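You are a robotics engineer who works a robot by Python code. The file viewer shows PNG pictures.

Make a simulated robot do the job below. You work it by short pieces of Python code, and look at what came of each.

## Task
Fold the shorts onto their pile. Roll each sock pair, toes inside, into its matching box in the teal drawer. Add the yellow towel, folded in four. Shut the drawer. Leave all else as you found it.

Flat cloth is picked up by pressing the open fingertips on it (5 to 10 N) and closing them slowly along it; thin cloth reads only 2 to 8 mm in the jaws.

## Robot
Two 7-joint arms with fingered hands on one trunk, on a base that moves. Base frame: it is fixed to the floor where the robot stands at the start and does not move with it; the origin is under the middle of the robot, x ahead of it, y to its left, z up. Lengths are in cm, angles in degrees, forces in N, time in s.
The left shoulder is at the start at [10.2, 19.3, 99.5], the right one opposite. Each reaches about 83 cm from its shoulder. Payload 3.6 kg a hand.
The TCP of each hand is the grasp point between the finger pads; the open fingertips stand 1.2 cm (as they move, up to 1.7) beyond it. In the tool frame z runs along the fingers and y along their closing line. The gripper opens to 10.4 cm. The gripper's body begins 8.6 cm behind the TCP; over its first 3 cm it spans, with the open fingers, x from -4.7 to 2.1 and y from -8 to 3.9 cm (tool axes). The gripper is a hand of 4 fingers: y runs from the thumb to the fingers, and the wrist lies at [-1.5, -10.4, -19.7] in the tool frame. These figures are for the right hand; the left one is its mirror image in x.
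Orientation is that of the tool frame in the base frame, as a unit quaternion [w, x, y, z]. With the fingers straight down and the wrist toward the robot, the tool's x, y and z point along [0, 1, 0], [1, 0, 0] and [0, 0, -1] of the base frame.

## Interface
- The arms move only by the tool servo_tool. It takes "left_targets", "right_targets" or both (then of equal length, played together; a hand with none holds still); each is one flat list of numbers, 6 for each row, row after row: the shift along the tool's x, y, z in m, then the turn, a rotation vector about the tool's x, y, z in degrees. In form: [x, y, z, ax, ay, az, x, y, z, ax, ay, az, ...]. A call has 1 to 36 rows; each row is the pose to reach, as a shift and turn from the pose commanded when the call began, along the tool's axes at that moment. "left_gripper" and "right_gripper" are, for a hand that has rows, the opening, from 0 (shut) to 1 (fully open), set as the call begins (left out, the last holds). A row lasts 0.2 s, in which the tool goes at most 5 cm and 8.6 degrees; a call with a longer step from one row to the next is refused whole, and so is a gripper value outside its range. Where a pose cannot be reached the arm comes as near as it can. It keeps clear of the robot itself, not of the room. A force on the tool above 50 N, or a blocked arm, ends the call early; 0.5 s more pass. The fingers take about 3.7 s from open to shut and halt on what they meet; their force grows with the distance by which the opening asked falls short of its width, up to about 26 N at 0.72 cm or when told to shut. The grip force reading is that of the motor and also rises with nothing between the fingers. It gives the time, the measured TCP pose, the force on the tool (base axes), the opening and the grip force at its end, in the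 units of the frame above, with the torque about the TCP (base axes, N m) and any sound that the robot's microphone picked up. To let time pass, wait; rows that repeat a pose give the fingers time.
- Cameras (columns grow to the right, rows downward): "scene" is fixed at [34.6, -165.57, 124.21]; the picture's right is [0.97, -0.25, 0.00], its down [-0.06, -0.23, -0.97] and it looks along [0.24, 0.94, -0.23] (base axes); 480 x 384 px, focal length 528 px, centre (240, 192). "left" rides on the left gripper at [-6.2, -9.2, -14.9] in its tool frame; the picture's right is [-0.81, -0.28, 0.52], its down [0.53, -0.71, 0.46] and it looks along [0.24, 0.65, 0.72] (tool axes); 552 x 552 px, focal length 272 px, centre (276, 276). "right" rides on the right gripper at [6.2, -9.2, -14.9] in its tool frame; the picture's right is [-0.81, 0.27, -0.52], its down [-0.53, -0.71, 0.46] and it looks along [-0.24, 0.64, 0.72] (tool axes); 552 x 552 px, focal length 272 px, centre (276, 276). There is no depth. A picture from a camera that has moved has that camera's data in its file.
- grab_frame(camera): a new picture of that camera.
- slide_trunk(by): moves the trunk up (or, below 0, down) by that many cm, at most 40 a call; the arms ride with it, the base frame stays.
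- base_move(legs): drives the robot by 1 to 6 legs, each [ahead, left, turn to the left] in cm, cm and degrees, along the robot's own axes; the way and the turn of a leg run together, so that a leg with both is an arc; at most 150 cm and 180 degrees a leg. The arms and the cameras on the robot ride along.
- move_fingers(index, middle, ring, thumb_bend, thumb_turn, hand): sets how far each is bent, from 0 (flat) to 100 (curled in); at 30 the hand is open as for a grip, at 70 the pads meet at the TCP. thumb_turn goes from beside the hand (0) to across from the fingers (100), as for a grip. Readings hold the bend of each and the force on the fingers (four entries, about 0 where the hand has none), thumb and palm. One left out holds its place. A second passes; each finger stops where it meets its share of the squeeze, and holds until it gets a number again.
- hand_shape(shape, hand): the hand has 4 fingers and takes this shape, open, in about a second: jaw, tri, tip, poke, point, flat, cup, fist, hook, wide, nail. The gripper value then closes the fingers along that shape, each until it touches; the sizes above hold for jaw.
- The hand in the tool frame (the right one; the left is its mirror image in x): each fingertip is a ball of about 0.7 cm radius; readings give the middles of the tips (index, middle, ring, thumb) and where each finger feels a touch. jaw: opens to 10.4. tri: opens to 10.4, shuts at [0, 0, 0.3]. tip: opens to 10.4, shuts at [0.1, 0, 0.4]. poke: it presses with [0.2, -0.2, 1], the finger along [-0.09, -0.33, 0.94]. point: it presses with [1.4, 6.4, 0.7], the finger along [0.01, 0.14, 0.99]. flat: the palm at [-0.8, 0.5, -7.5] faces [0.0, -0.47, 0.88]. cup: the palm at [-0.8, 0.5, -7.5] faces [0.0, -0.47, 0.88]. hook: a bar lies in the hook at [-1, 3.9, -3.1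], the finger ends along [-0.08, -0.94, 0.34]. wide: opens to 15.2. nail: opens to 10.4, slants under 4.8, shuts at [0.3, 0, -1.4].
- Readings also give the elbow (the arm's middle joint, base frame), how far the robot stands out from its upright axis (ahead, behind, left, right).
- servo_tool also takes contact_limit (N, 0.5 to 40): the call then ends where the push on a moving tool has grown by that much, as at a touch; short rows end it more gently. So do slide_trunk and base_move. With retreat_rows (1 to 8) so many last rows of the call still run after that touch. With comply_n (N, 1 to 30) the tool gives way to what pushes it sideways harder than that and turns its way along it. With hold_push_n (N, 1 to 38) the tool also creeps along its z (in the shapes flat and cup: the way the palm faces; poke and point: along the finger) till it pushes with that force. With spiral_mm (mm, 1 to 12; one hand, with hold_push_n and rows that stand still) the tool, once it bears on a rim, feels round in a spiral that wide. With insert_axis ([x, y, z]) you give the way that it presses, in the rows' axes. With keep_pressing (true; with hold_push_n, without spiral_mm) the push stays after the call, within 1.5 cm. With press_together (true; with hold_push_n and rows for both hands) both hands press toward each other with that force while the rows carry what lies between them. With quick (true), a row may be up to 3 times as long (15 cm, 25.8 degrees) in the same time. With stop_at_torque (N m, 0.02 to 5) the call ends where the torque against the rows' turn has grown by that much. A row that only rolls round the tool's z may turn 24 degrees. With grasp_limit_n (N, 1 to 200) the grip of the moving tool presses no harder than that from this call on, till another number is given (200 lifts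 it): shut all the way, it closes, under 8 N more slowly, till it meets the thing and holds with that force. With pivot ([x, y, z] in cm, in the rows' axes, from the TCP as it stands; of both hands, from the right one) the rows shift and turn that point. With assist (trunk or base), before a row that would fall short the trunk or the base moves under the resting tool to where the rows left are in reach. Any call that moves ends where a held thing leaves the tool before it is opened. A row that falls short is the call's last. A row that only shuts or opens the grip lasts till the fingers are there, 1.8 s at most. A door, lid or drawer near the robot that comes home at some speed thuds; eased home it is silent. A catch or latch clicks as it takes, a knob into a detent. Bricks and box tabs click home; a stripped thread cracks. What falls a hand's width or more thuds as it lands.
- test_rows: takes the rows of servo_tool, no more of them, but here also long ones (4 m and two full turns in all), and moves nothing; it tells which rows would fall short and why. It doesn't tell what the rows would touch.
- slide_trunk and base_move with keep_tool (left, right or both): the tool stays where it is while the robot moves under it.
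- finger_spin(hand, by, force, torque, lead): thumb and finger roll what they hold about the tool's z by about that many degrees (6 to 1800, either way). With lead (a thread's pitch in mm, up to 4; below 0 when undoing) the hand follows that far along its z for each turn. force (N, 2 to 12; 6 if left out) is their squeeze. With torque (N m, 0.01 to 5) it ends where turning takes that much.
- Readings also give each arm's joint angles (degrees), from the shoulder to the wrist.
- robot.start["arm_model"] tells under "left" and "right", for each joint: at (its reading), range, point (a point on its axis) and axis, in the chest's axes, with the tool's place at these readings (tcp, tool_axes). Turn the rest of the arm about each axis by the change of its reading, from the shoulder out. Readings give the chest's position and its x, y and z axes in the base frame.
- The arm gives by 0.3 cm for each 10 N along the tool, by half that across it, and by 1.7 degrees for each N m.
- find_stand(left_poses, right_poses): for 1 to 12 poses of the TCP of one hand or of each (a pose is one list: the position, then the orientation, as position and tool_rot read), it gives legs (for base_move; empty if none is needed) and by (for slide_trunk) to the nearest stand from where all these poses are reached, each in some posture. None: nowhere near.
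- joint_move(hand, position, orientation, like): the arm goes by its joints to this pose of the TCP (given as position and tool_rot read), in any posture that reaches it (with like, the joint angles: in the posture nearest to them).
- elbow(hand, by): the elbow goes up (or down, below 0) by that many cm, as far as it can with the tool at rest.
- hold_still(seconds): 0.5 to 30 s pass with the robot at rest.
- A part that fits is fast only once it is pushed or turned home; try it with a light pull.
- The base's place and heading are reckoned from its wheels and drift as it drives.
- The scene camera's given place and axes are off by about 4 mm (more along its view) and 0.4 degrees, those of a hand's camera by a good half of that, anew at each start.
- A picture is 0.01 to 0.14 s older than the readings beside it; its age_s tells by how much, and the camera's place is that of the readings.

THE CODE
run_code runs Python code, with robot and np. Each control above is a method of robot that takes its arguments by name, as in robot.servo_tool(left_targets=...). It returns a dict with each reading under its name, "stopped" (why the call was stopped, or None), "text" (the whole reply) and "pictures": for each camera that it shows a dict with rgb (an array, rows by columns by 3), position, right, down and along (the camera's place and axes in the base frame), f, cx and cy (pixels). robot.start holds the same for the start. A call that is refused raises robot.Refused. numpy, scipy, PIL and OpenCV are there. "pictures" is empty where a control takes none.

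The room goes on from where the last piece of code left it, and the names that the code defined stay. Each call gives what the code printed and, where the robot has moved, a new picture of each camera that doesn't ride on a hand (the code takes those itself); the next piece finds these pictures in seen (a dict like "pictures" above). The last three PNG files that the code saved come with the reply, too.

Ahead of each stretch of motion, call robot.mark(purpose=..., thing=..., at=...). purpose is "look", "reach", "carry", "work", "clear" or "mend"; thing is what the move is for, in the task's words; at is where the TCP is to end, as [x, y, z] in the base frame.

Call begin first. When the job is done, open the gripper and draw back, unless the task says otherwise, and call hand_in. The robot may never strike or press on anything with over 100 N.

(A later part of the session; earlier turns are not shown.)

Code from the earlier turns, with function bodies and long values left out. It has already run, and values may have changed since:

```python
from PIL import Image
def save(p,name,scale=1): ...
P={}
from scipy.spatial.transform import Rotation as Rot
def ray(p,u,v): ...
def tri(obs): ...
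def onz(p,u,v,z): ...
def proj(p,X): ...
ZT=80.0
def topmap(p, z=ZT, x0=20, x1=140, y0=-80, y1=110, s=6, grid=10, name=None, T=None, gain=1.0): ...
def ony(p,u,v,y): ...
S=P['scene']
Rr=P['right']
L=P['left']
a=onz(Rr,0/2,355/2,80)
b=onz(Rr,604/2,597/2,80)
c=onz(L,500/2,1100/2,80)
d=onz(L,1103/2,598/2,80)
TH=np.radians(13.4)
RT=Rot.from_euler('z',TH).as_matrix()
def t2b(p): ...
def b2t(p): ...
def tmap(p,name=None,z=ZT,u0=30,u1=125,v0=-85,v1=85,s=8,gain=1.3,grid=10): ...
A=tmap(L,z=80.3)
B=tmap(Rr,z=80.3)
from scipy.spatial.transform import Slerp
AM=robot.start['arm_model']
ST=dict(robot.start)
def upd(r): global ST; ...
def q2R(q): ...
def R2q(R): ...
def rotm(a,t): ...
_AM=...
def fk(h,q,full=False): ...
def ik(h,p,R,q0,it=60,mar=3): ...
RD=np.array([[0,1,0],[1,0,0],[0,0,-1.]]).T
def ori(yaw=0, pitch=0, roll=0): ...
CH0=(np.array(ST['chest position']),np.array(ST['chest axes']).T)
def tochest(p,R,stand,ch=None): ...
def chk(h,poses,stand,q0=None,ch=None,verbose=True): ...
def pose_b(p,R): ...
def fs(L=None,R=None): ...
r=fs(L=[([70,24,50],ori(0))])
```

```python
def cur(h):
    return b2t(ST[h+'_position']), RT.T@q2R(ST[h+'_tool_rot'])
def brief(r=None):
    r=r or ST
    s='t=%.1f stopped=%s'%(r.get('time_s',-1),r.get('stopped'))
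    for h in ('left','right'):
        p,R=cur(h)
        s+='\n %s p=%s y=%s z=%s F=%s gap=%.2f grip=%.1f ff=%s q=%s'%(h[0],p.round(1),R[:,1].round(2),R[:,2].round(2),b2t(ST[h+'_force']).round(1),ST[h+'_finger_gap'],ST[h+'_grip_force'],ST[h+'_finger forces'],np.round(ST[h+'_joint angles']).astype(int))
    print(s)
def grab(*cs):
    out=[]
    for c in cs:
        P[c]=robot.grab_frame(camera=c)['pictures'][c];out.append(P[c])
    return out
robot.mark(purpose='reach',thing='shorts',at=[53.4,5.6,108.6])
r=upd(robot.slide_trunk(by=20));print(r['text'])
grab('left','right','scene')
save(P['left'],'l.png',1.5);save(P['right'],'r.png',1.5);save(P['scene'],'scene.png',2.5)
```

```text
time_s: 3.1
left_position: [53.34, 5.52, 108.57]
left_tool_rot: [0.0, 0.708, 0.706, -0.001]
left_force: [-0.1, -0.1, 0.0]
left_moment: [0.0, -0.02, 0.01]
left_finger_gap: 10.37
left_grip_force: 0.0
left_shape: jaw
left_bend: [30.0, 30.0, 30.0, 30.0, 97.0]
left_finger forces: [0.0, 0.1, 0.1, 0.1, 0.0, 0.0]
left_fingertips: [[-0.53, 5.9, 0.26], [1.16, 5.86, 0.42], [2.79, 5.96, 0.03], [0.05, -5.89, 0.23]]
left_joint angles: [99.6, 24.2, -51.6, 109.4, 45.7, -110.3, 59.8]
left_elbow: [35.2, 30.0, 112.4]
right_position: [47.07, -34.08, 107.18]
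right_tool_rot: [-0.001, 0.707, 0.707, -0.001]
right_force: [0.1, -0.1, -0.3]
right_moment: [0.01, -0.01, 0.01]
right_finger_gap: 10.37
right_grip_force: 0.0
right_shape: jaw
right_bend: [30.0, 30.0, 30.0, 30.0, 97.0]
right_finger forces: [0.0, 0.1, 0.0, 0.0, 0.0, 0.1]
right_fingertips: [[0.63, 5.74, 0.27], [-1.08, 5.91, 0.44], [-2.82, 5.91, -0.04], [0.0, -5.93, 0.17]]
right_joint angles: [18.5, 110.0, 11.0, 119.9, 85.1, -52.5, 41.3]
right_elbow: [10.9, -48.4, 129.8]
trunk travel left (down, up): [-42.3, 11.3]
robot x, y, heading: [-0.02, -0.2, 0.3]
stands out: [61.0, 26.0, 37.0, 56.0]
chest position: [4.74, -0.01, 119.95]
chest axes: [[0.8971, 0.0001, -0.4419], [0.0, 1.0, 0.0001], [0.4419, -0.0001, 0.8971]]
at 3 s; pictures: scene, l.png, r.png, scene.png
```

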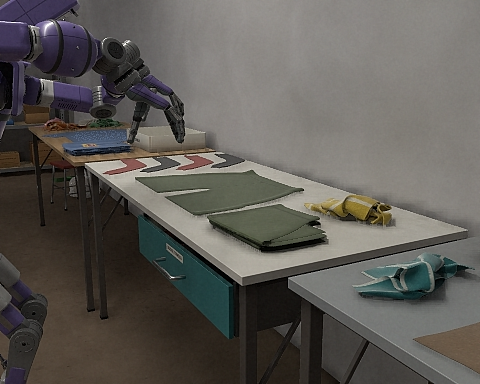

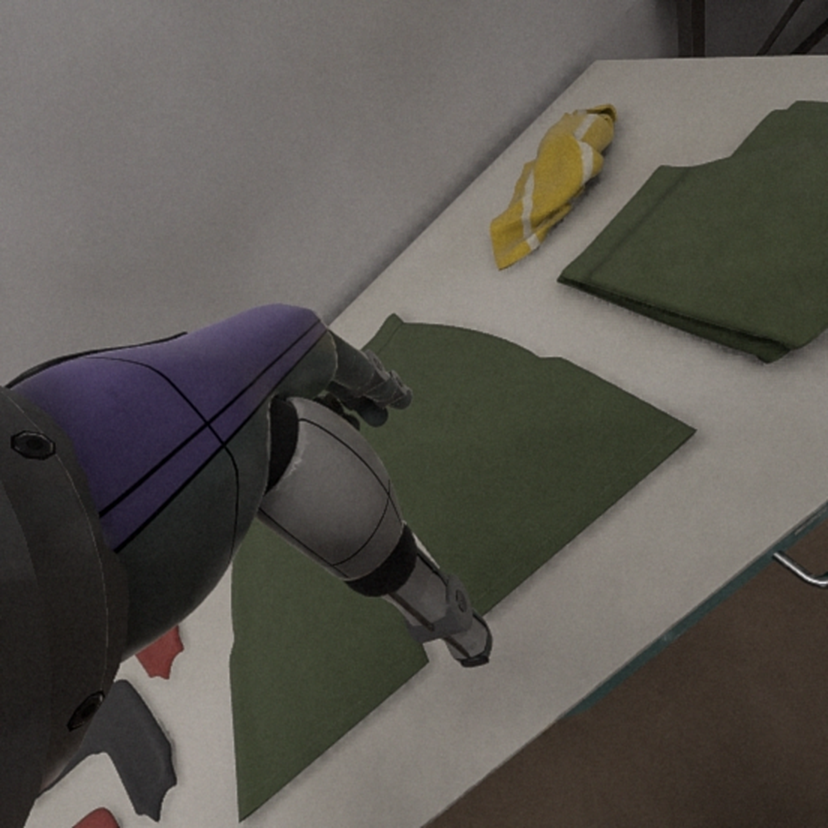

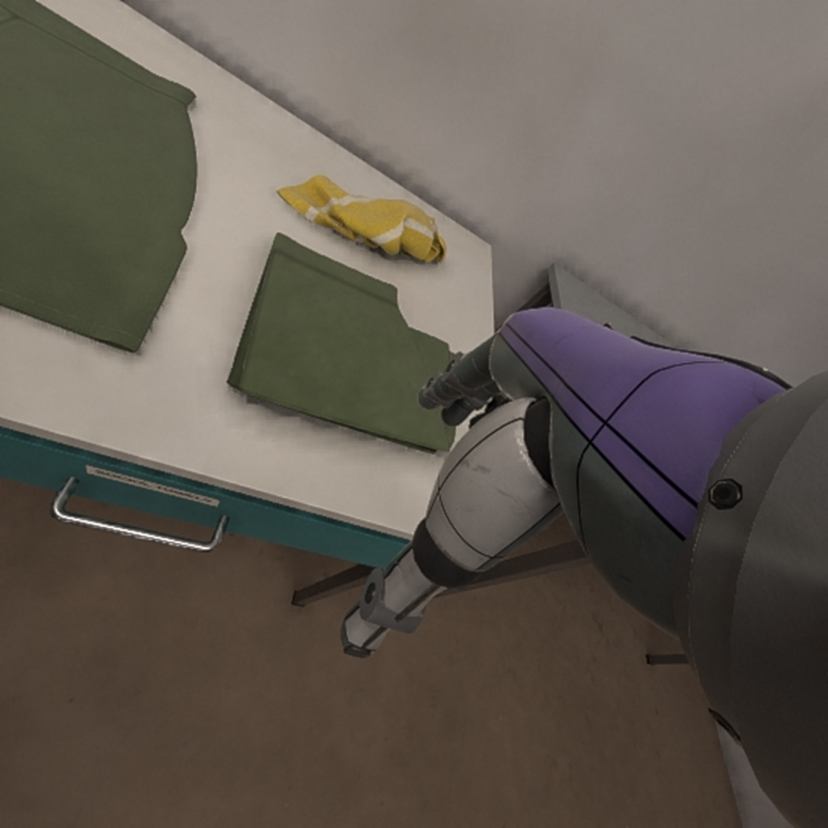

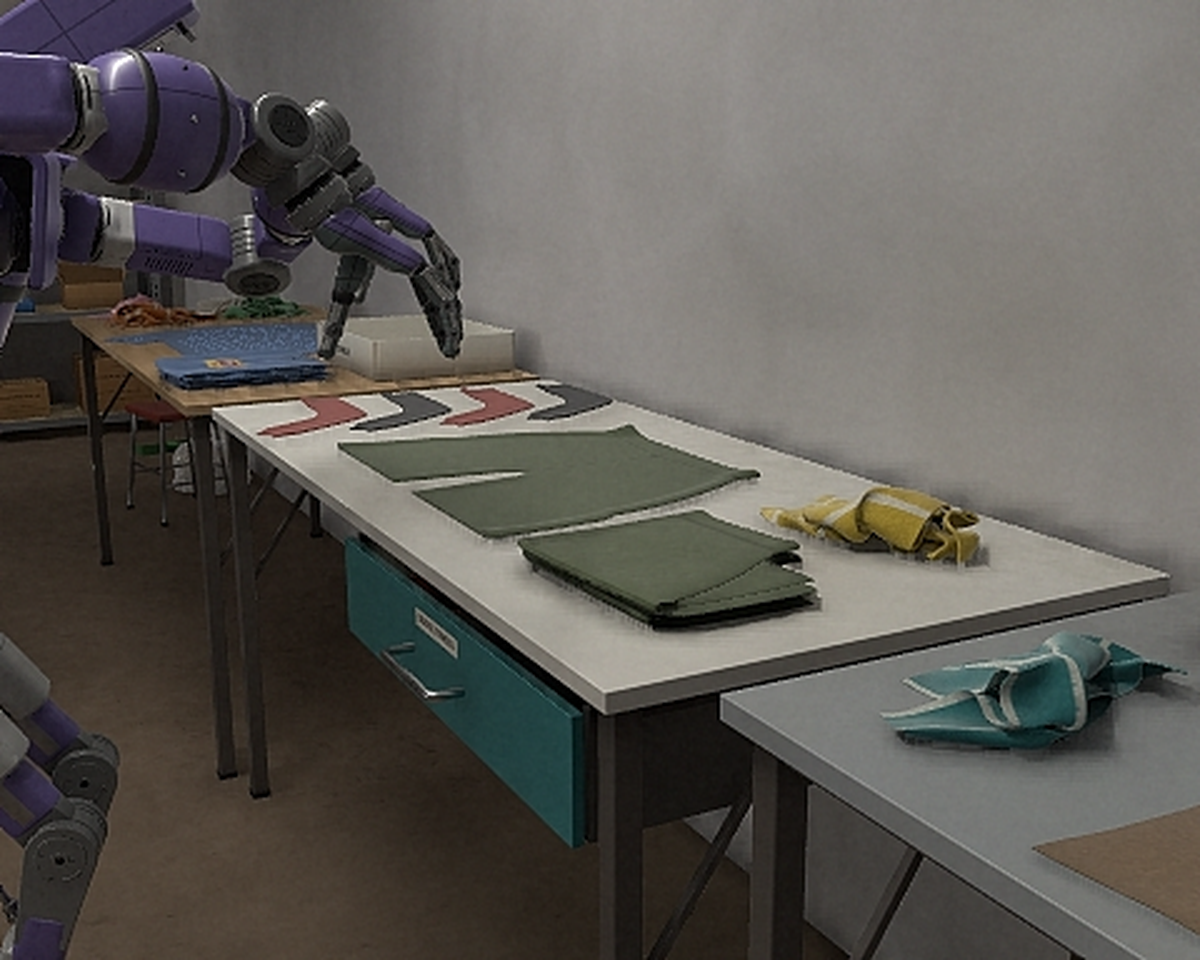

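```python
CH1=(np.array(ST['chest position']),np.array(ST['chest axes']).T)
L1,R1,S1=P['left'],P['right'],P['scene']
tmap(S1,'m_scene.png',z=80.3);tmap(L1,'m_l.png',z=80.4);tmap(R1,'m_r.png',z=80.4)
def onu(p,uu,vv,u):
    o,d=ray(p,uu,vv);o=b2t(o);d=b2t(d);return (o+d*(u-o[0])/d[0]).round(1)
for px in [(345,540),(349,626),(574,846),(577,713)]: print('drawer',onu(S1,px[0]/2.5,px[1]/2.5,45.6))
for nm,(u,v) in dict(knee1=(118,760),knee1top=(95,735),knee2=(107,820),thigh=(50,680),chest=(55,285)).items():
    print(nm,[ony(S1,u/2.5,v/2.5,y).round(1) for y in (-10,0,10)])
def T(obs): 
    x,e=tri(obs);return b2t(x).round(1),e
print('hemR',T([(L,922/2,384/2),(Rr,195/2,245/2),(L1,696/1.5,431/1.5),(R1,138/1.5,350/1.5)]))
print('waistR',T([(L,422/2,301/2),(L1,394/1.5,315/1.5),(R1,194/1.5,94/1.5)]))
print('table corner',T([(Rr,742/2,226/2),(R1,491/1.5,246/1.5),(L1,596/1.5,60/1.5)]))
print('pile far-left',T([(L,680/2,175/2),(Rr,441/2,116/2),(R1,279/1.5,233/1.5),(L1,559/1.5,277/1.5)]))
print('pile waist right',T([(Rr,631/2,237/2),(R1,396/1.5,286/1.5),(L1,661/1.5,166/1.5)]))
print('hem L',b2t(onz(L1,239/1.5,821/1.5,80.4)))
```

```text
drawer [45.6 -0.1 74.5]
drawer [45.6 -0.  62.1]
drawer [ 45.6 -69.   62.2]
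drawer [ 45.6 -69.8  75.9]
knee1 [array([ 15.3, -10. ,  54.9]), array([14.1,  0. , 50.4]), array([12.9, 10. , 46. ])]
knee1top [array([ 13. , -10. ,  58.4]), array([11.7,  0. , 54.1]), array([10.3, 10. , 49.9])]
knee2 [array([ 13.5, -10. ,  47.3]), array([12.1,  0. , 42.3]), array([10.8, 10. , 37.4])]
thigh [array([  8.7, -10. ,  65.8]), array([ 7.1,  0. , 62. ]), array([ 5.4, 10. , 58.3])]
chest [array([ 13.4, -10. , 111.4]), array([ 12. ,   0. , 110.6]), array([ 10.6,  10. , 109.8])]
hemR (array([ 56.2, -25.9,  80.8]), [0.17, 0.16, 0.3, 0.42])
waistR (array([103.1, -14.1,  81.3]), [0.1, 0.14, 0.23])
table corner (array([116. , -73.2,  80.9]), [0.31, 0.02, 0.29])
pile far-left (array([ 81.4, -32.9,  82.5]), [0.19, 0.02, 0.25, 0.3])
pile waist right (array([ 82.3, -51. ,  83.4]), [0.3, 0.27, 0.19])
hem L [56.63206917 37.79579728 80.4       ]
at 3 s; pictures: m_scene.png, m_l.png, m_r.png
```

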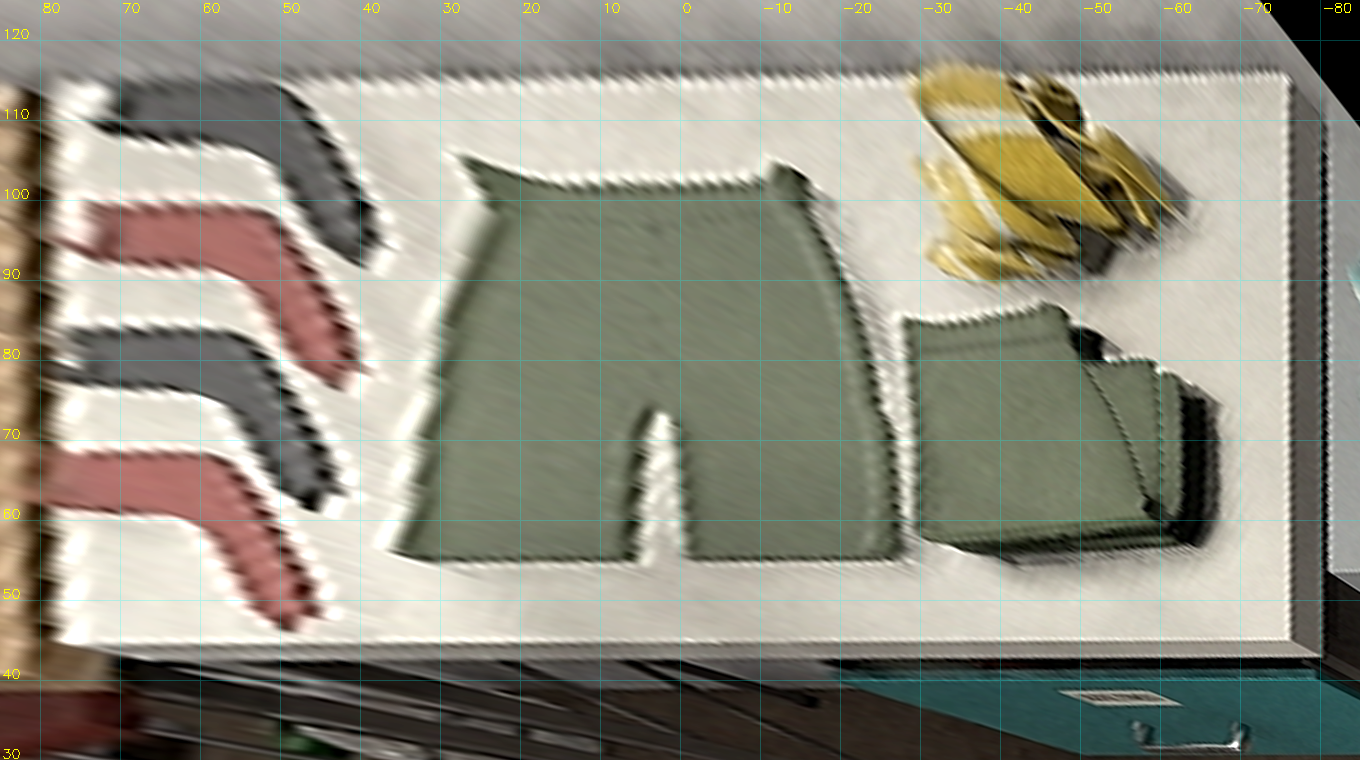

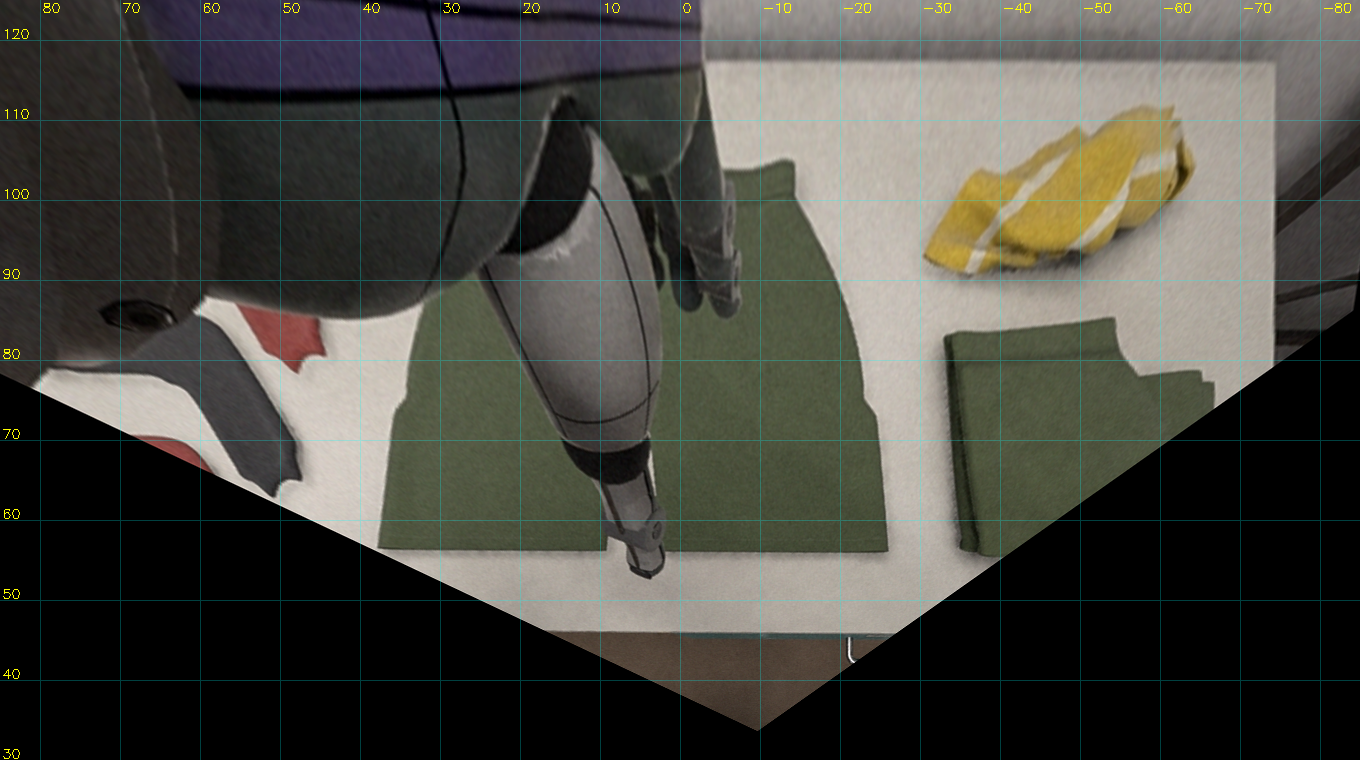

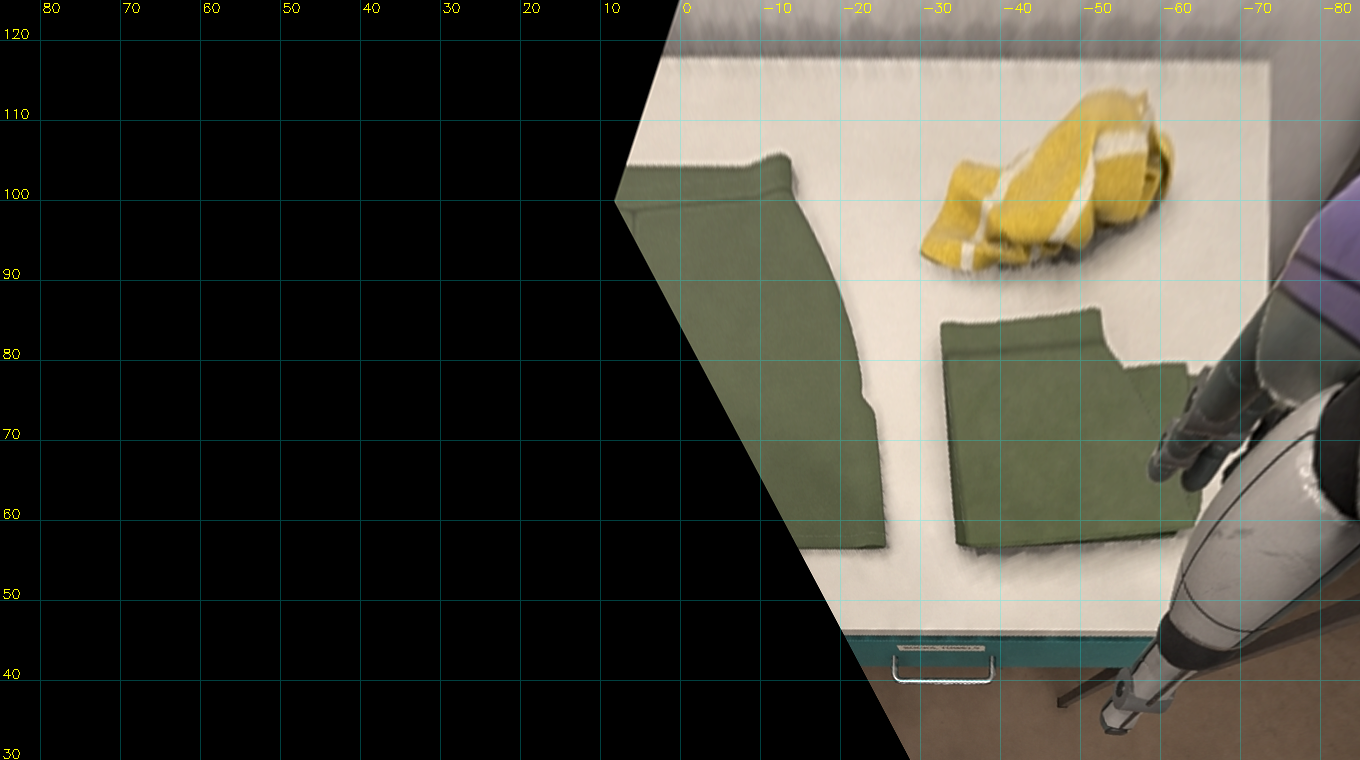

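```python
def interpR(R0,R1,t):
    return Rot.from_rotvec(t*Rot.from_matrix(R1@R0.T).as_rotvec()).as_matrix()@R0
def arc(p0,p1,H,R0,R1,n):
    out=[]
    for t in np.linspace(0,1,n):
        a=np.pi*t;s=(1-np.cos(a))/2
        p=np.array(p0,float)*(1-s)+np.array(p1,float)*s;p[2]+=H*np.sin(a)
        out.append((p,interpR(R0,R1,s)))
    return out
SEED={'left':[[60,30,-30,80,30,-50,0],[99,24,-51,109,45,-110,60],[18,110,-11,120,-85,-52,-41],[40,60,-60,60,0,0,0]],
      'right':[[60,30,30,80,-30,-50,0],[99,24,51,109,-45,-110,-60],[18,110,11,120,85,-52,41],[40,60,60,60,0,0,0]]}
def best(h,poses,stand,ch):
    return min(chk(h,poses,stand,q0=s,ch=ch,verbose=False) for s in SEED[h][::2])
import time
t0=time.time()
for stand in [(30,6,0),(30,10,-20),(29,15,-30),(28,20,-45),(28,10,-40)]:
    a=[round(float(best('left',arc([100,25,81],[100,-13,82],13,ori(y,0,r),ori(y,-pt,r),5),stand,CH1)),1) for y,r,pt in [(-90,25,0),(-70,20,0),(-60,10,0),(-45,0,0),(-70,25,20)]]
    b=[round(float(best('right',arc([59.5,36.5,81],[59.5,-24.5,82],22,ori(y,0,r),ori(y2,pt,r),5),stand,CH1)),1) for y,y2,r,pt in [(90,90,0,0),(90,90,-15,30),(70,70,0,30),(45,45,0,0),(0,0,0,0)]]
    print(stand,a,b)
print(time.time()-t0)
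```

```text
(30, 6, 0) [5.9, 5.5, 6.7, 7.0, 9.7] [0.0, 4.8, 5.6, 5.4, 17.4]
(30, 10, -20) [0.4, 0.1, 1.4, 1.7, 4.5] [7.3, 3.9, 5.5, 7.4, 12.1]
(29, 15, -30) [0.4, 0.2, 1.5, 1.7, 4.8] [7.3, 0.7, 3.5, 4.1, 15.8]
(28, 20, -45) [0.0, 0.0, 0.1, 0.4, 3.7] [43.4, 4.8, 6.7, 4.7, 9.7]
(28, 10, -40) [0.0, 0.0, 0.0, 0.0, 0.0] [21.0, 18.5, 20.6, 19.9, 23.5]
7.879554271697998
at 3 s; pictures: none, as the robot has not moved
```

```python
def stand_now():
    x,y,h=ST['robot x, y, heading'];p=b2t([x,y,0]);return (p[0],p[1],h-np.degrees(TH))
def rowsfor(h,poses,base=None):
    p0,R0=base or cur(h);out=[]
    for p,R in poses:
        out+=list(R0.T@(np.array(p,float)-p0)/100)+list(np.degrees(Rot.from_matrix(R0.T@R).as_rotvec()))
    return [float(x) for x in out]
def rel(poses,stand):
    if stand is None: return poses
    s0=stand_now();Rz=Rot.from_euler('z',s0[2]-stand[2],degrees=True).as_matrix()
    return [(Rz@(np.array(p,float)-[stand[0],stand[1],0])+[s0[0],s0[1],0],Rz@R) for p,R in poses]
def test(L=None,R=None,stand=None,pr=True):
    kw={}
    if L: kw['left_targets']=rowsfor('left',rel(L,stand))
    if R: kw['right_targets']=rowsfor('right',rel(R,stand))
    try: r=robot.test_rows(**kw)
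    except robot.Refused as e:
        print('refused',e);return None
    if pr: print(r['text'])
    return r
print(stand_now())
def above(x,d): return (np.array(x[0],float)+[0,0,d],x[1])
t0=time.time()
La=arc([100,25,81],[100,-13,82],13,ori(-70,0,20),ori(-70,0,20),7)
Ra=arc([59.5,36.5,81],[59.5,-24.5,82],22,ori(70),ori(70,30),7)
r=test([above(La[0],10)]+La,[above(Ra[0],10)]+Ra,(29,15,-30));print(r.keys(),time.time()-t0)
r=test(None,[above(Ra[0],10)]+Ra,(30,10,-20))
r=test([above(La[0],10)]+La,None,(30,10,-20))
```

```text
(np.float64(-0.0658050982630194), np.float64(-0.18992021757199617), np.float64(-13.1))
right hand would fall short: row 1, 2, 3, 4, 5, 8 (row 1: joint 4 at its end (1 is at the shoulder); short by 56.4 cm and 74.0 degrees; another posture of the arm reaches the last pose; with assist the robot looks for a place from which the rows are in reach)
left fingertips at the last pose, as now bent (base frame): [[79.6, 7.5, 81.7], [80.8, 8.7, 82.1], [81.8, 9.7, 83.1], [71.0, 15.4, 81.9]]
right fingertips at the last pose, as now bent (base frame): [[44.7, -13.9, 84.8], [46.4, -13.4, 84.7], [48.1, -13.3, 85.1], [47.2, -23.8, 79.0]]
dict_keys(['stopped', 'text', 'right hand would fall short', 'left fingertips at the last pose, as now bent (base frame)', 'right fingertips at the last pose, as now bent (base frame)', 'pictures']) 0.6722095012664795
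right hand would fall short: row 1, 2, 3, 4, 5, 8 (row 1: joint 4 at its end (1 is at the shoulder); short by 55.0 cm and 65.0 degrees; another posture of the arm reaches the last pose; with assist the robot looks for a place from which the rows are in reach)
right fingertips at the last pose, as now bent (base frame): [[39.0, -17.1, 84.8], [40.7, -17.0, 84.7], [42.4, -17.1, 85.1], [39.7, -27.3, 79.0]]
every row is in reach
left fingertips at the last pose, as now bent (base frame): [[77.1, -2.1, 81.6], [78.4, -1.1, 82.1], [79.6, -0.3, 83.1], [69.9, 7.2, 81.9]]
at 3 s; pictures: scene
```

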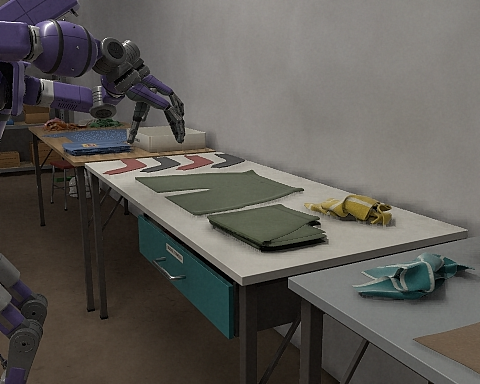

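```python
def short(r):
    if r is None: return 'refused'
    return ' | '.join(l for l in r['text'].split('\n') if 'fingertips' not in l)[:330]
def unrel(poses,stand):
    s0=stand_now();Rz=Rot.from_euler('z',stand[2]-s0[2],degrees=True).as_matrix()
    return [(Rz@(np.array(p,float)-[s0[0],s0[1],0])+[stand[0],stand[1],0],Rz@R) for p,R in poses]
for hd,u0,vs,ve in [(0,30,26,-18),(-10,29,30,-15),(-15,28,33,-12)]:
    sA=(u0,vs,hd);sB=(u0,ve,hd)
    oL=ori(-75,0,22);oR=ori(80)
    LA=rel([([100,25,90],oL),([100,25,80.5],oL),([100,vs-2,90],oL)],sA)+rel([([100,-13,82],ori(-75,-15,22))],sB)
    RA=rel([([59.5,36.5,90],oR),([59.5,36.5,80.5],oR),([59.5,vs+2,96],oR)],sA)+rel([([59.5,-24.5,82],ori(80,25))],sB)
    print(sA,short(test(LA,RA,pr=False)))
    print('  L',short(test(LA,None,pr=False)));print('  R',short(test(None,RA,pr=False)))
```

```text
(30, 26, 0) right hand would fall short: row 1, 2, 3, 4 (row 1: joint 1, 2 at its end (1 is at the shoulder); short by 6.8 cm and 10.0 degrees; another posture of the arm reaches the last pose; with assist the robot looks for a place from which the rows are in reach)
  L every row is in reach
  R right hand would fall short: row 1, 2, 3, 4 (row 1: joint 1, 2 at its end (1 is at the shoulder); short by 6.8 cm and 10.0 degrees; another posture of the arm reaches the last pose; with assist the robot looks for a place from which the rows are in reach)
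(29, 30, -10) right hand would fall short: row 1, 2, 3 (row 1: joint 1, 2 at its end (1 is at the shoulder); short by 7.7 cm and 13.0 degrees; another posture of the arm reaches the last pose; with assist the robot looks for a place from which the rows are in reach)
  L every row is in reach
  R right hand would fall short: row 1, 2, 3 (row 1: joint 1, 2 at its end (1 is at the shoulder); short by 7.7 cm and 13.0 degrees; another posture of the arm reaches the last pose; with assist the robot looks for a place from which the rows are in reach)
(28, 33, -15) right hand would fall short: row 1, 2, 3, 4 (row 1: joint 1, 2 at its end (1 is at the shoulder); short by 7.4 cm and 13.0 degrees; another posture of the arm reaches the last pose; with assist the robot looks for a place from which the rows are in reach)
  L every row is in reach
  R right hand would fall short: row 1, 2, 3, 4 (row 1: joint 1, 2 at its end (1 is at the shoulder); short by 7.4 cm and 13.0 degrees; another posture of the arm reaches the last pose; with assist the robot looks for a place from which the rows are in reach)
at 3 s; pictures: scene
```

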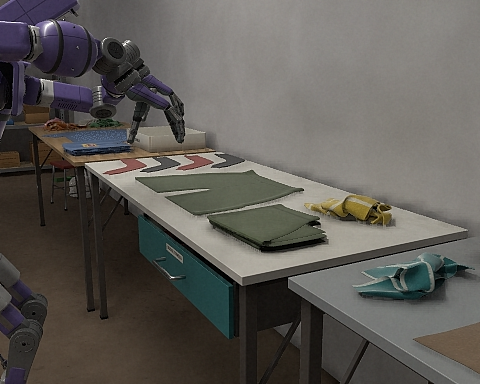

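```python
def bfk(h,Q):
    m=_AM[h];N=len(Q);R=np.tile(np.eye(3),(N,1,1));t=np.zeros((N,3));pts=np.zeros((N,7,3));axs=np.zeros((N,7,3))
    for i in range(7):
        a=m['ax'][i];pts[:,i]=R@m['pt'][i]+t;axs[:,i]=R@a
        K=np.array([[0,-a[2],a[1]],[a[2],0,-a[0]],[-a[1],a[0],0]]);th=np.radians(Q[:,i]-m['at'][i])[:,None,None]
        Ri=np.eye(3)+np.sin(th)*K+(1-np.cos(th))*(K@K);ti=m['pt'][i]-Ri@m['pt'][i]
        t=(R@ti[...,None])[...,0]+t;R=R@Ri
    return R@m['tcp']+t,R@m['R'],pts,axs
def bik(h,p,R,Q,it=50,mar=2,center=0.0):
    Q=np.array(Q,float);rg=_AM[h]['rg'];lo=rg[:,0]+mar;hi=rg[:,1]-mar;mid=(lo+hi)/2;hw=(hi-lo)/2
    for k in range(it):
        pp,RR,pts,axs=bfk(h,Q)
        e=np.concatenate([p-pp,20*Rot.from_matrix(R@RR.transpose(0,2,1)).as_rotvec()],1)
        J=np.concatenate([np.cross(axs,pp[:,None]-pts),20*axs],2).transpose(0,2,1)
        w=np.ones_like(Q);g=-center*((Q-mid)/hw)**5*(k<it-8)
        for _ in range(2):
            Jw=J*w[:,None];Ji=Jw.transpose(0,2,1)@np.linalg.inv(Jw@Jw.transpose(0,2,1)+.5*np.eye(6))
            dq=w*((Ji@e[...,None])[...,0]+g-(Ji@(Jw@g[...,None]))[...,0])
            qn=Q+np.degrees(dq);w=np.where((qn<lo)|(qn>hi),0.02,w)
        n=np.abs(dq).max(1,keepdims=True);dq*=np.minimum(1,.35/np.maximum(n,1e-9))
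        Q=np.clip(Q+np.degrees(dq),lo,hi)
    pp,RR,pts,axs=bfk(h,Q)
    err=np.linalg.norm(p-pp,axis=1)+np.degrees(np.linalg.norm(Rot.from_matrix(R@RR.transpose(0,2,1)).as_rotvec(),axis=1))/3
    return Q,err,pts
def chest_now():
    x,y,hd=ST['robot x, y, heading'];Rz=Rot.from_euler('z',hd-0.3,degrees=True).as_matrix()
    return (Rz.T@(np.array(ST['chest position'])-[x+0.02,y+0.2,0]),Rz.T@np.array(ST['chest axes']).T)
def sols(h,pose,stand,ch=None,n=120,center=0.0,seed=0):
    ch=ch or chest_now();rg=_AM[h]['rg'];rs=np.random.RandomState(seed)
    Q=rg[:,0]+(rg[:,1]-rg[:,0])*(.1+.8*rs.rand(n,7))
    pc,Rc=tochest(pose[0],pose[1],stand,ch)
    Q,e,pts=bik(h,pc,Rc,Q,it=70,center=center)
    ok=e<.3;Q=Q[ok];pts=pts[ok]
    mg=np.minimum(Q-rg[:,0],rg[:,1]-Q).min(1) if len(Q) else np.zeros(0)
    W=pts@ch[1].T+ch[0]
    o=np.argsort(-mg);return Q[o],mg[o],W[o],e.min()
def showsols(h,pose,stand,ch=None,k=5):
    Q,mg,W,e=sols(h,pose,stand,ch);kept=[]
    if not len(Q): print(h,np.round(pose[0]),'none, err %.1f'%e)
    for q,m,w in zip(Q,mg,W):
        if all(np.abs(q-x).max()>35 for x in kept) and len(kept)<k:
            kept.append(q);print(h[0],np.round(pose[0]),'mar %.0f'%m,q.round().astype(int),'elb',w[3].round(),'wr',w[5].round())
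    return kept
sA=(29,30,-10);sB=(29,-15,-10)
showsols('right',([59.5,36.5,80.5],ori(80)),sA);print()
showsols('right',([59.5,32,96],ori(80)),sA);print()
showsols('right',([59.5,-24.5,82],ori(80,25)),sB);print()
showsols('left',([100,25,80.5],ori(-75,0,22)),sA);print()
showsols('left',([100,-13,82],ori(-75,-15,22)),sB);print()
```

```text
r [60. 36. 80.] mar 28 [ 40   7 -51 116  36 -86 -28] elb [ 16. -21.  89.] wr [ 30.   1. 100.]
r [60. 36. 80.] mar 28 [ 75  21 -87 116  48 -59   3] elb [ 29. -28.  99.] wr [ 30.   1. 100.]
r [60. 36. 80.] mar 24 [ 110   12 -123  116 -138   31 -139] elb [ 37. -23. 114.] wr [ 30.   1. 100.]
r [60. 36. 80.] mar 19 [  39    7  -50  116 -145   86  151] elb [ 15. -21.  89.] wr [ 30.   1. 100.]
r [60. 36. 80.] mar 10 [ 124    0 -137  116   17  -21   79] elb [ 38. -17. 121.] wr [ 30.   1. 100.]

r [60. 32. 96.] mar 12 [  63   11  -47  132   58 -102   -4] elb [ 27. -23.  95.] wr [ 31.  -3. 116.]
r [60. 32. 96.] mar 12 [113  29 -95 132  74 -52  18] elb [ 35. -32. 117.] wr [ 31.  -3. 116.]
r [60. 32. 96.] mar 12 [ 152   13 -131  132   63  -12   46] elb [ 33. -24. 135.] wr [ 31.  -3. 116.]
r [60. 32. 96.] mar 12 [ 136   23 -116  132 -106   30 -153] elb [ 35. -29. 128.] wr [ 31.  -3. 116.]
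r [60. 32. 96.] mar 11 [ 157    8 -136  132 -152    6  -95] elb [ 31. -22. 138.] wr [ 31.  -3. 116.]

r [ 60. -24.  82.] mar 25 [ 19  17  -7 119  76 -86 -67] elb [  6. -28.  89.] wr [ 33. -22.  95.]
r [ 60. -24.  82.] mar 25 [ 34  48 -38 119  94 -51 -63] elb [ 12. -41.  97.] wr [ 33. -22.  95.]
r [ 60. -24.  82.] mar 25 [  20   20   -9  119 -102   83  114] elb [  6. -30.  90.] wr [ 33. -22.  95.]
r [ 60. -24.  82.] mar 25 [ 37  50 -42 119 -85  48 116] elb [ 13. -42.  98.] wr [ 33. -22.  95.]
r [ 60. -24.  82.] mar 25 [  98   57 -118  119  -26   14   74] elb [ 24. -44. 112.] wr [ 33. -22.  95.]

l [100.  25.  80.] mar 38 [ 97  15 -92  42 -84  31 127] elb [ 36.  25. 109.] wr [61. 14. 99.]
l [100.  25.  80.] mar 38 [ 98  15 -95  42  99 -30 -53] elb [ 36.  25. 109.] wr [61. 14. 99.]
l [100.  25.  80.] mar 35 [ 85  12 -56  42  66 -43 -56] elb [ 34.  23. 104.] wr [61. 14. 99.]
l [100.  25.  80.] mar 35 [  84   12  -53   42 -116   44  123] elb [ 34.  23. 104.] wr [61. 14. 99.]
l [100.  25.  80.] mar 24 [ 77   1 -18  42  37 -55 -68] elb [ 32.  19. 101.] wr [61. 14. 99.]

l [100 -13  82] mar 42 [100  19 -92  48  79 -44 -37] elb [ 36.  27. 111.] wr [ 61.  16. 103.]
l [100 -13  82] mar 39 [ 87  16 -55  48  52 -57 -45] elb [ 34.  25. 105.] wr [ 61.  16. 103.]
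l [100 -13  82] mar 36 [  88   16  -59   48 -126   56  136] elb [ 34.  26. 106.] wr [ 61.  16. 103.]
l [100 -13  82] mar 29 [ 110   17 -118   48  -79   34  143] elb [ 37.  26. 114.] wr [ 61.  16. 103.]
l [100 -13  82] mar 28 [ 78   5 -20  48  25 -67 -59] elb [ 33.  21. 102.] wr [ 61.  16. 103.]
at 3 s; pictures: none, as the robot has not moved
```

```python
def drive(u,v,hd,**kw):
    s=stand_now();Rz=Rot.from_euler('z',s[2],degrees=True).as_matrix()[:2,:2]
    d=np.array([u-s[0],v-s[1]]);dl=Rz.T@d;a=np.radians(hd-s[2])
    if abs(a)>1e-3:
        M=np.array([[np.sin(a),-(1-np.cos(a))],[1-np.cos(a),np.sin(a)]])/a;dl=np.linalg.solve(M,dl)
    r=upd(robot.base_move(legs=[[float(dl[0]),float(dl[1]),float(hd-s[2])]],**kw))
    print('stand',np.round(stand_now(),1),r['stopped']);extra(r);return r
KEYS=set(robot.start.keys())
def extra(r):
    for l in r['text'].split('\n'):
        if l.split(':')[0] not in KEYS: print('   >>',l)
def mark(purpose,thing,p): robot.mark(purpose=purpose,thing=thing,at=[float(x) for x in t2b(p)])
def jmove(h,p,R,like=None):
    kw={} if like is None else dict(like=[float(x) for x in like])
    r=upd(robot.joint_move(hand=h,position=[float(x) for x in t2b(p)],orientation=R2q(RT@R),**kw));extra(r);return r
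def resample(tracks,step=4.0,ang=7.0,smooth=True,ease=True):
    # tracks: dict hand -> list of poses (first = start), same length. returns dict hand -> rows poses
    hs=list(tracks);K=len(tracks[hs[0]]);seg=[]
    for i in range(K-1):
        c=1e-3
        for h in hs:
            (p0,R0),(p1,R1)=tracks[h][i],tracks[h][i+1]
            c=max(c,np.linalg.norm(np.array(p1,float)-np.array(p0,float))/step,np.degrees(Rot.from_matrix(R0.T@R1).magnitude())/ang)
        seg.append(c)
    s=np.r_[0,np.cumsum(seg)];n=max(1,int(np.ceil(s[-1]+(1.0 if ease and s[-1]>2 else 0))))
    if ease and n>3:
        w=np.ones(n);w[0]=w[-1]=.5;tt=np.cumsum(w)/w.sum()*s[-1]
    else: tt=np.arange(1,n+1)/n*s[-1]
    tt[-1]=s[-1];tt=np.minimum(tt,s[-1]);out={}
    for h in hs:
        Ps=np.array([np.array(x[0],float) for x in tracks[h]]);sl=Slerp(s,Rot.from_matrix([x[1] for x in tracks[h]]))
        pp=np.stack([np.interp(tt,s,Ps[:,k]) for k in range(3)],1)
        if smooth and n>3 and K>2:
            ext=np.vstack([Ps[0],pp]);pp[:-1]=.25*ext[:-2]+.5*ext[1:-1]+.25*ext[2:]
        out[h]=list(zip(pp,sl(tt).as_matrix()))
    return out
def go(L=None,R=None,gl=None,gr=None,step=4.0,ang=7.0,hold=0,check=True,smooth=True,show=True,**kw):
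    tr={}
    if L: tr['left']=[cur('left')]+list(L)
    if R: tr['right']=[cur('right')]+list(R)
    out=resample(tr,step,ang,smooth)
    for h in out: out[h]=out[h]+[out[h][-1]]*hold
    n=len(next(iter(out.values())))
    if check:
        k=max(1,int(np.ceil(n/36)));sub={h:(out[h][::-1][::k])[::-1] for h in out}
        t=robot.test_rows(**{h+'_targets':rowsfor(h,sub[h]) for h in out})
        if 'every row is in reach' not in t['text']:
            print('NOT MOVED:',short(t));return None
    nc=int(np.ceil(n/36));cut=np.linspace(0,n,nc+1).astype(int)
    for i in range(nc):
        a={h+'_targets':rowsfor(h,out[h][cut[i]:cut[i+1]]) for h in out}
        if i==0:
            if gl is not None and L:a['left_gripper']=float(gl)
            if gr is not None and R:a['right_gripper']=float(gr)
        r=upd(robot.servo_tool(**a,**kw));extra(r)
        for c,p in r['pictures'].items(): P[c]=p
        if r['stopped']: break
    if show: brief(r)
    return r
mark('reach','shorts',[59.5,36.5,92])
drive(29,30,-10)
brief()
grab('left','right','scene')
tmap(P['left'],'m_l.png',z=80.4);save(P['scene'],'scene.png',2)
```

```text
stand [ 29.5  30.4 -10.4] None
t=6.9 stopped=None
 l p=[ 83.   26.  108.7] y=[ 0.98 -0.18  0.  ] z=[ 0.  0. -1.] F=[-0.2 -0.3  0.1] gap=10.37 grip=0.0 ff=[0.0, 0.0, 0.1, 0.0, 0.0, 0.0] q=[ 100   24  -52  109   46 -110   60]
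 r p=[ 69.6 -11.8 107.2] y=[ 0.98 -0.18 -0.  ] z=[-0.  0. -1.] F=[-0.3 -0.  -0.2] gap=10.37 grip=0.0 ff=[0.1, 0.0, 0.0, 0.1, 0.1, 0.1] q=[ 19 110  11 120  85 -53  41]
at 7 s; pictures: scene, m_l.png, scene.png
```

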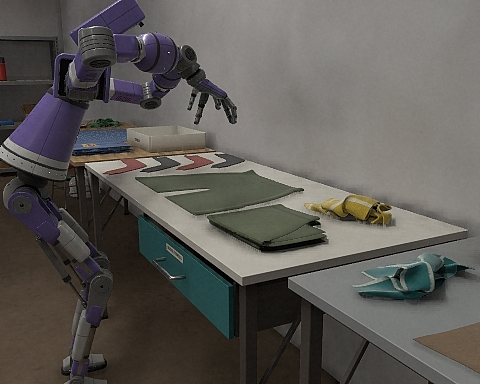

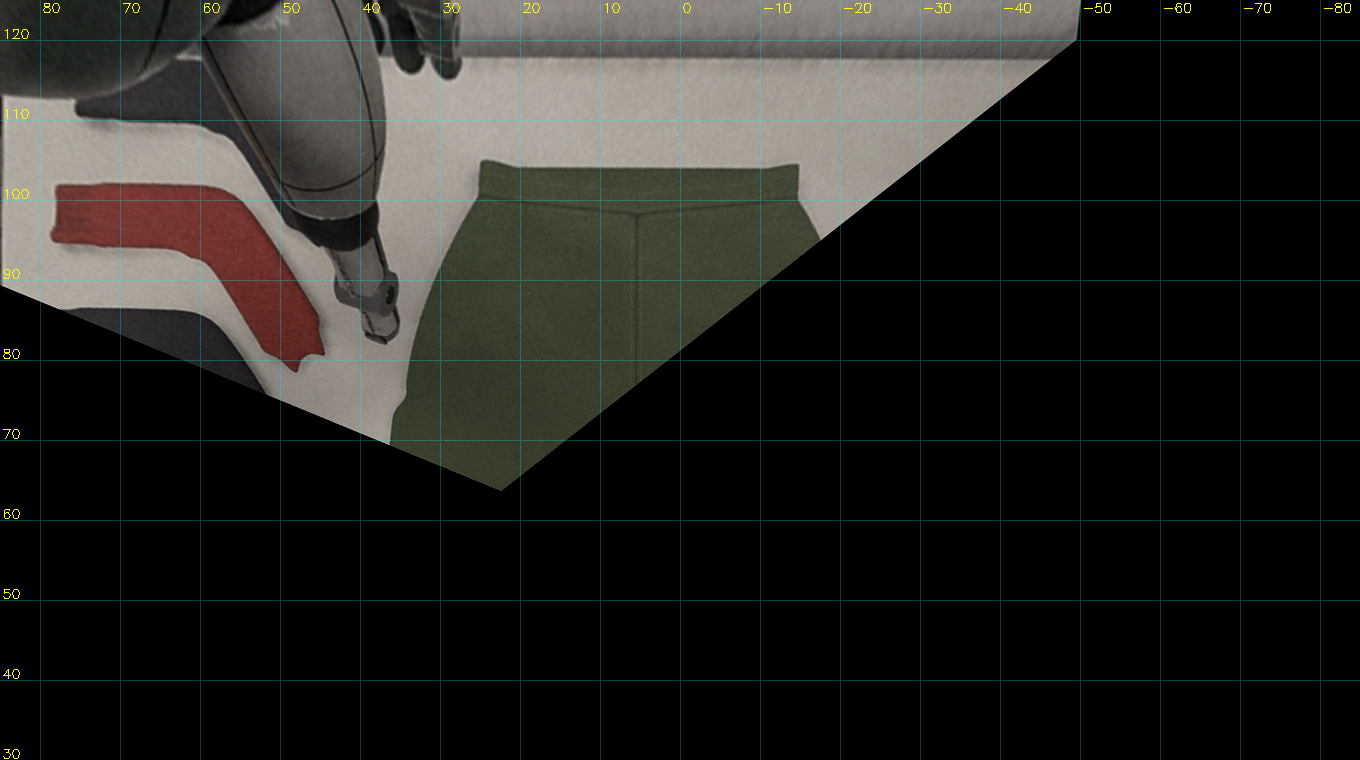

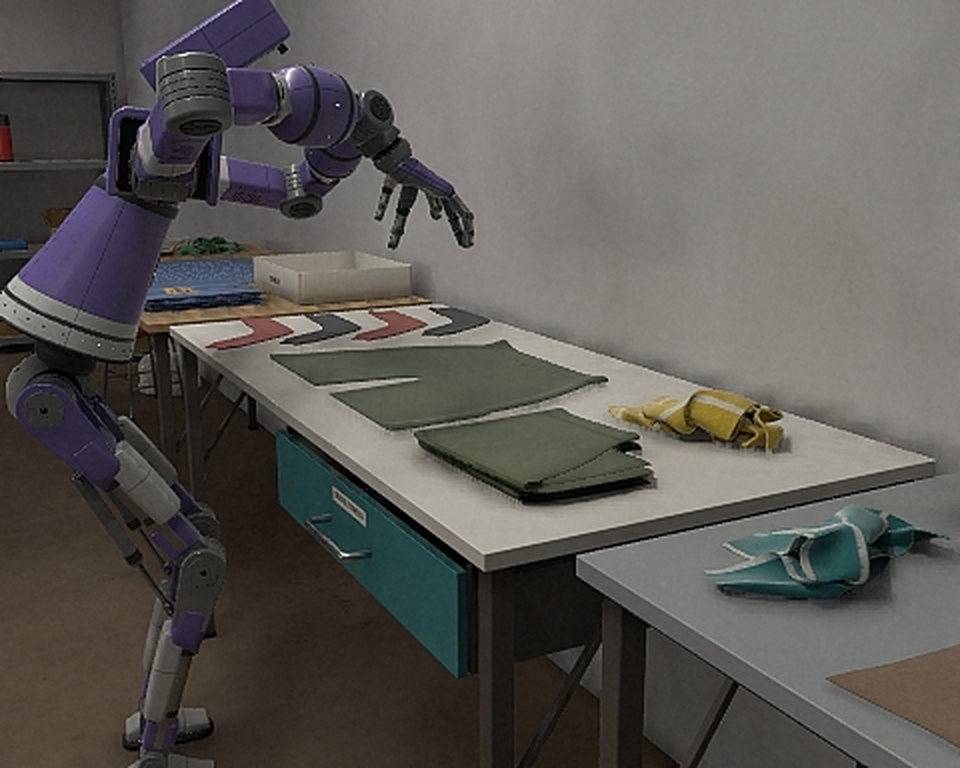

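```python
oL=ori(-82,0,20);oR=ori(85)
mark('reach','shorts',[100,22.5,88])
r=go(L=[([100,22.5,88],oL)],gl=0.34)
mark('reach','shorts',[59.5,34.5,89])
r=jmove('right',[59.5,34.5,89],oR,like=[70,20,-82,116,48,-62,0]);brief()
print(ST['left_fingertips'],ST['right_fingertips'])
grab('left','right','scene')
save(P['left'],'l.png',1.5);save(P['right'],'r.png',1.5);save(P['scene'],'scene.png',2)
```

```text
>> left joints allow a turn about the tool's z of: [10.0, -130.0]
t=10.0 stopped=None
 l p=[100.1  22.6  87.9] y=[ 0.14 -0.99  0.  ] z=[ 0.34  0.05 -0.94] F=[-0.3 -0.1 -0.5] gap=3.53 grip=0.0 ff=[0.0, 0.0, 0.0, 0.0, 0.1, 0.0] q=[ 93  14 -60  47  74 -52 -57]
 r p=[ 69.6 -11.7 107.3] y=[ 0.98 -0.18 -0.  ] z=[-0.  0. -1.] F=[-0.1  0.1 -0.3] gap=10.37 grip=0.1 ff=[0.0, 0.1, 0.0, 0.0, 0.1, 0.0] q=[ 19 110  11 120  85 -53  41]
t=13.1 stopped=None
 l p=[100.1  22.6  88. ] y=[ 0.14 -0.99  0.  ] z=[ 0.34  0.05 -0.94] F=[-0.5  0.  -0.1] gap=3.53 grip=0.1 ff=[0.0, 0.1, 0.1, 0.0, 0.1, 0.1] q=[ 93  14 -60  47  74 -52 -57]
 r p=[59.5 34.6 89. ] y=[ 0.09  1.   -0.  ] z=[-0. -0. -1.] F=[0.  0.1 0. ] gap=10.37 grip=0.0 ff=[0.1, 0.1, 0.0, 0.0, 0.0, 0.1] q=[ 78  22 -76 126  61 -71  -1]
[[-0.54, 2.43, 0.38], [1.13, 2.38, 0.34], [2.68, 2.48, 0.05], [0.0, -2.5, 0.26]] [[0.63, 5.74, 0.27], [-1.08, 5.91, 0.44], [-2.82, 5.91, -0.04], [0.0, -5.93, 0.17]]
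at 13 s; pictures: scene, l.png, r.png, scene.png
```

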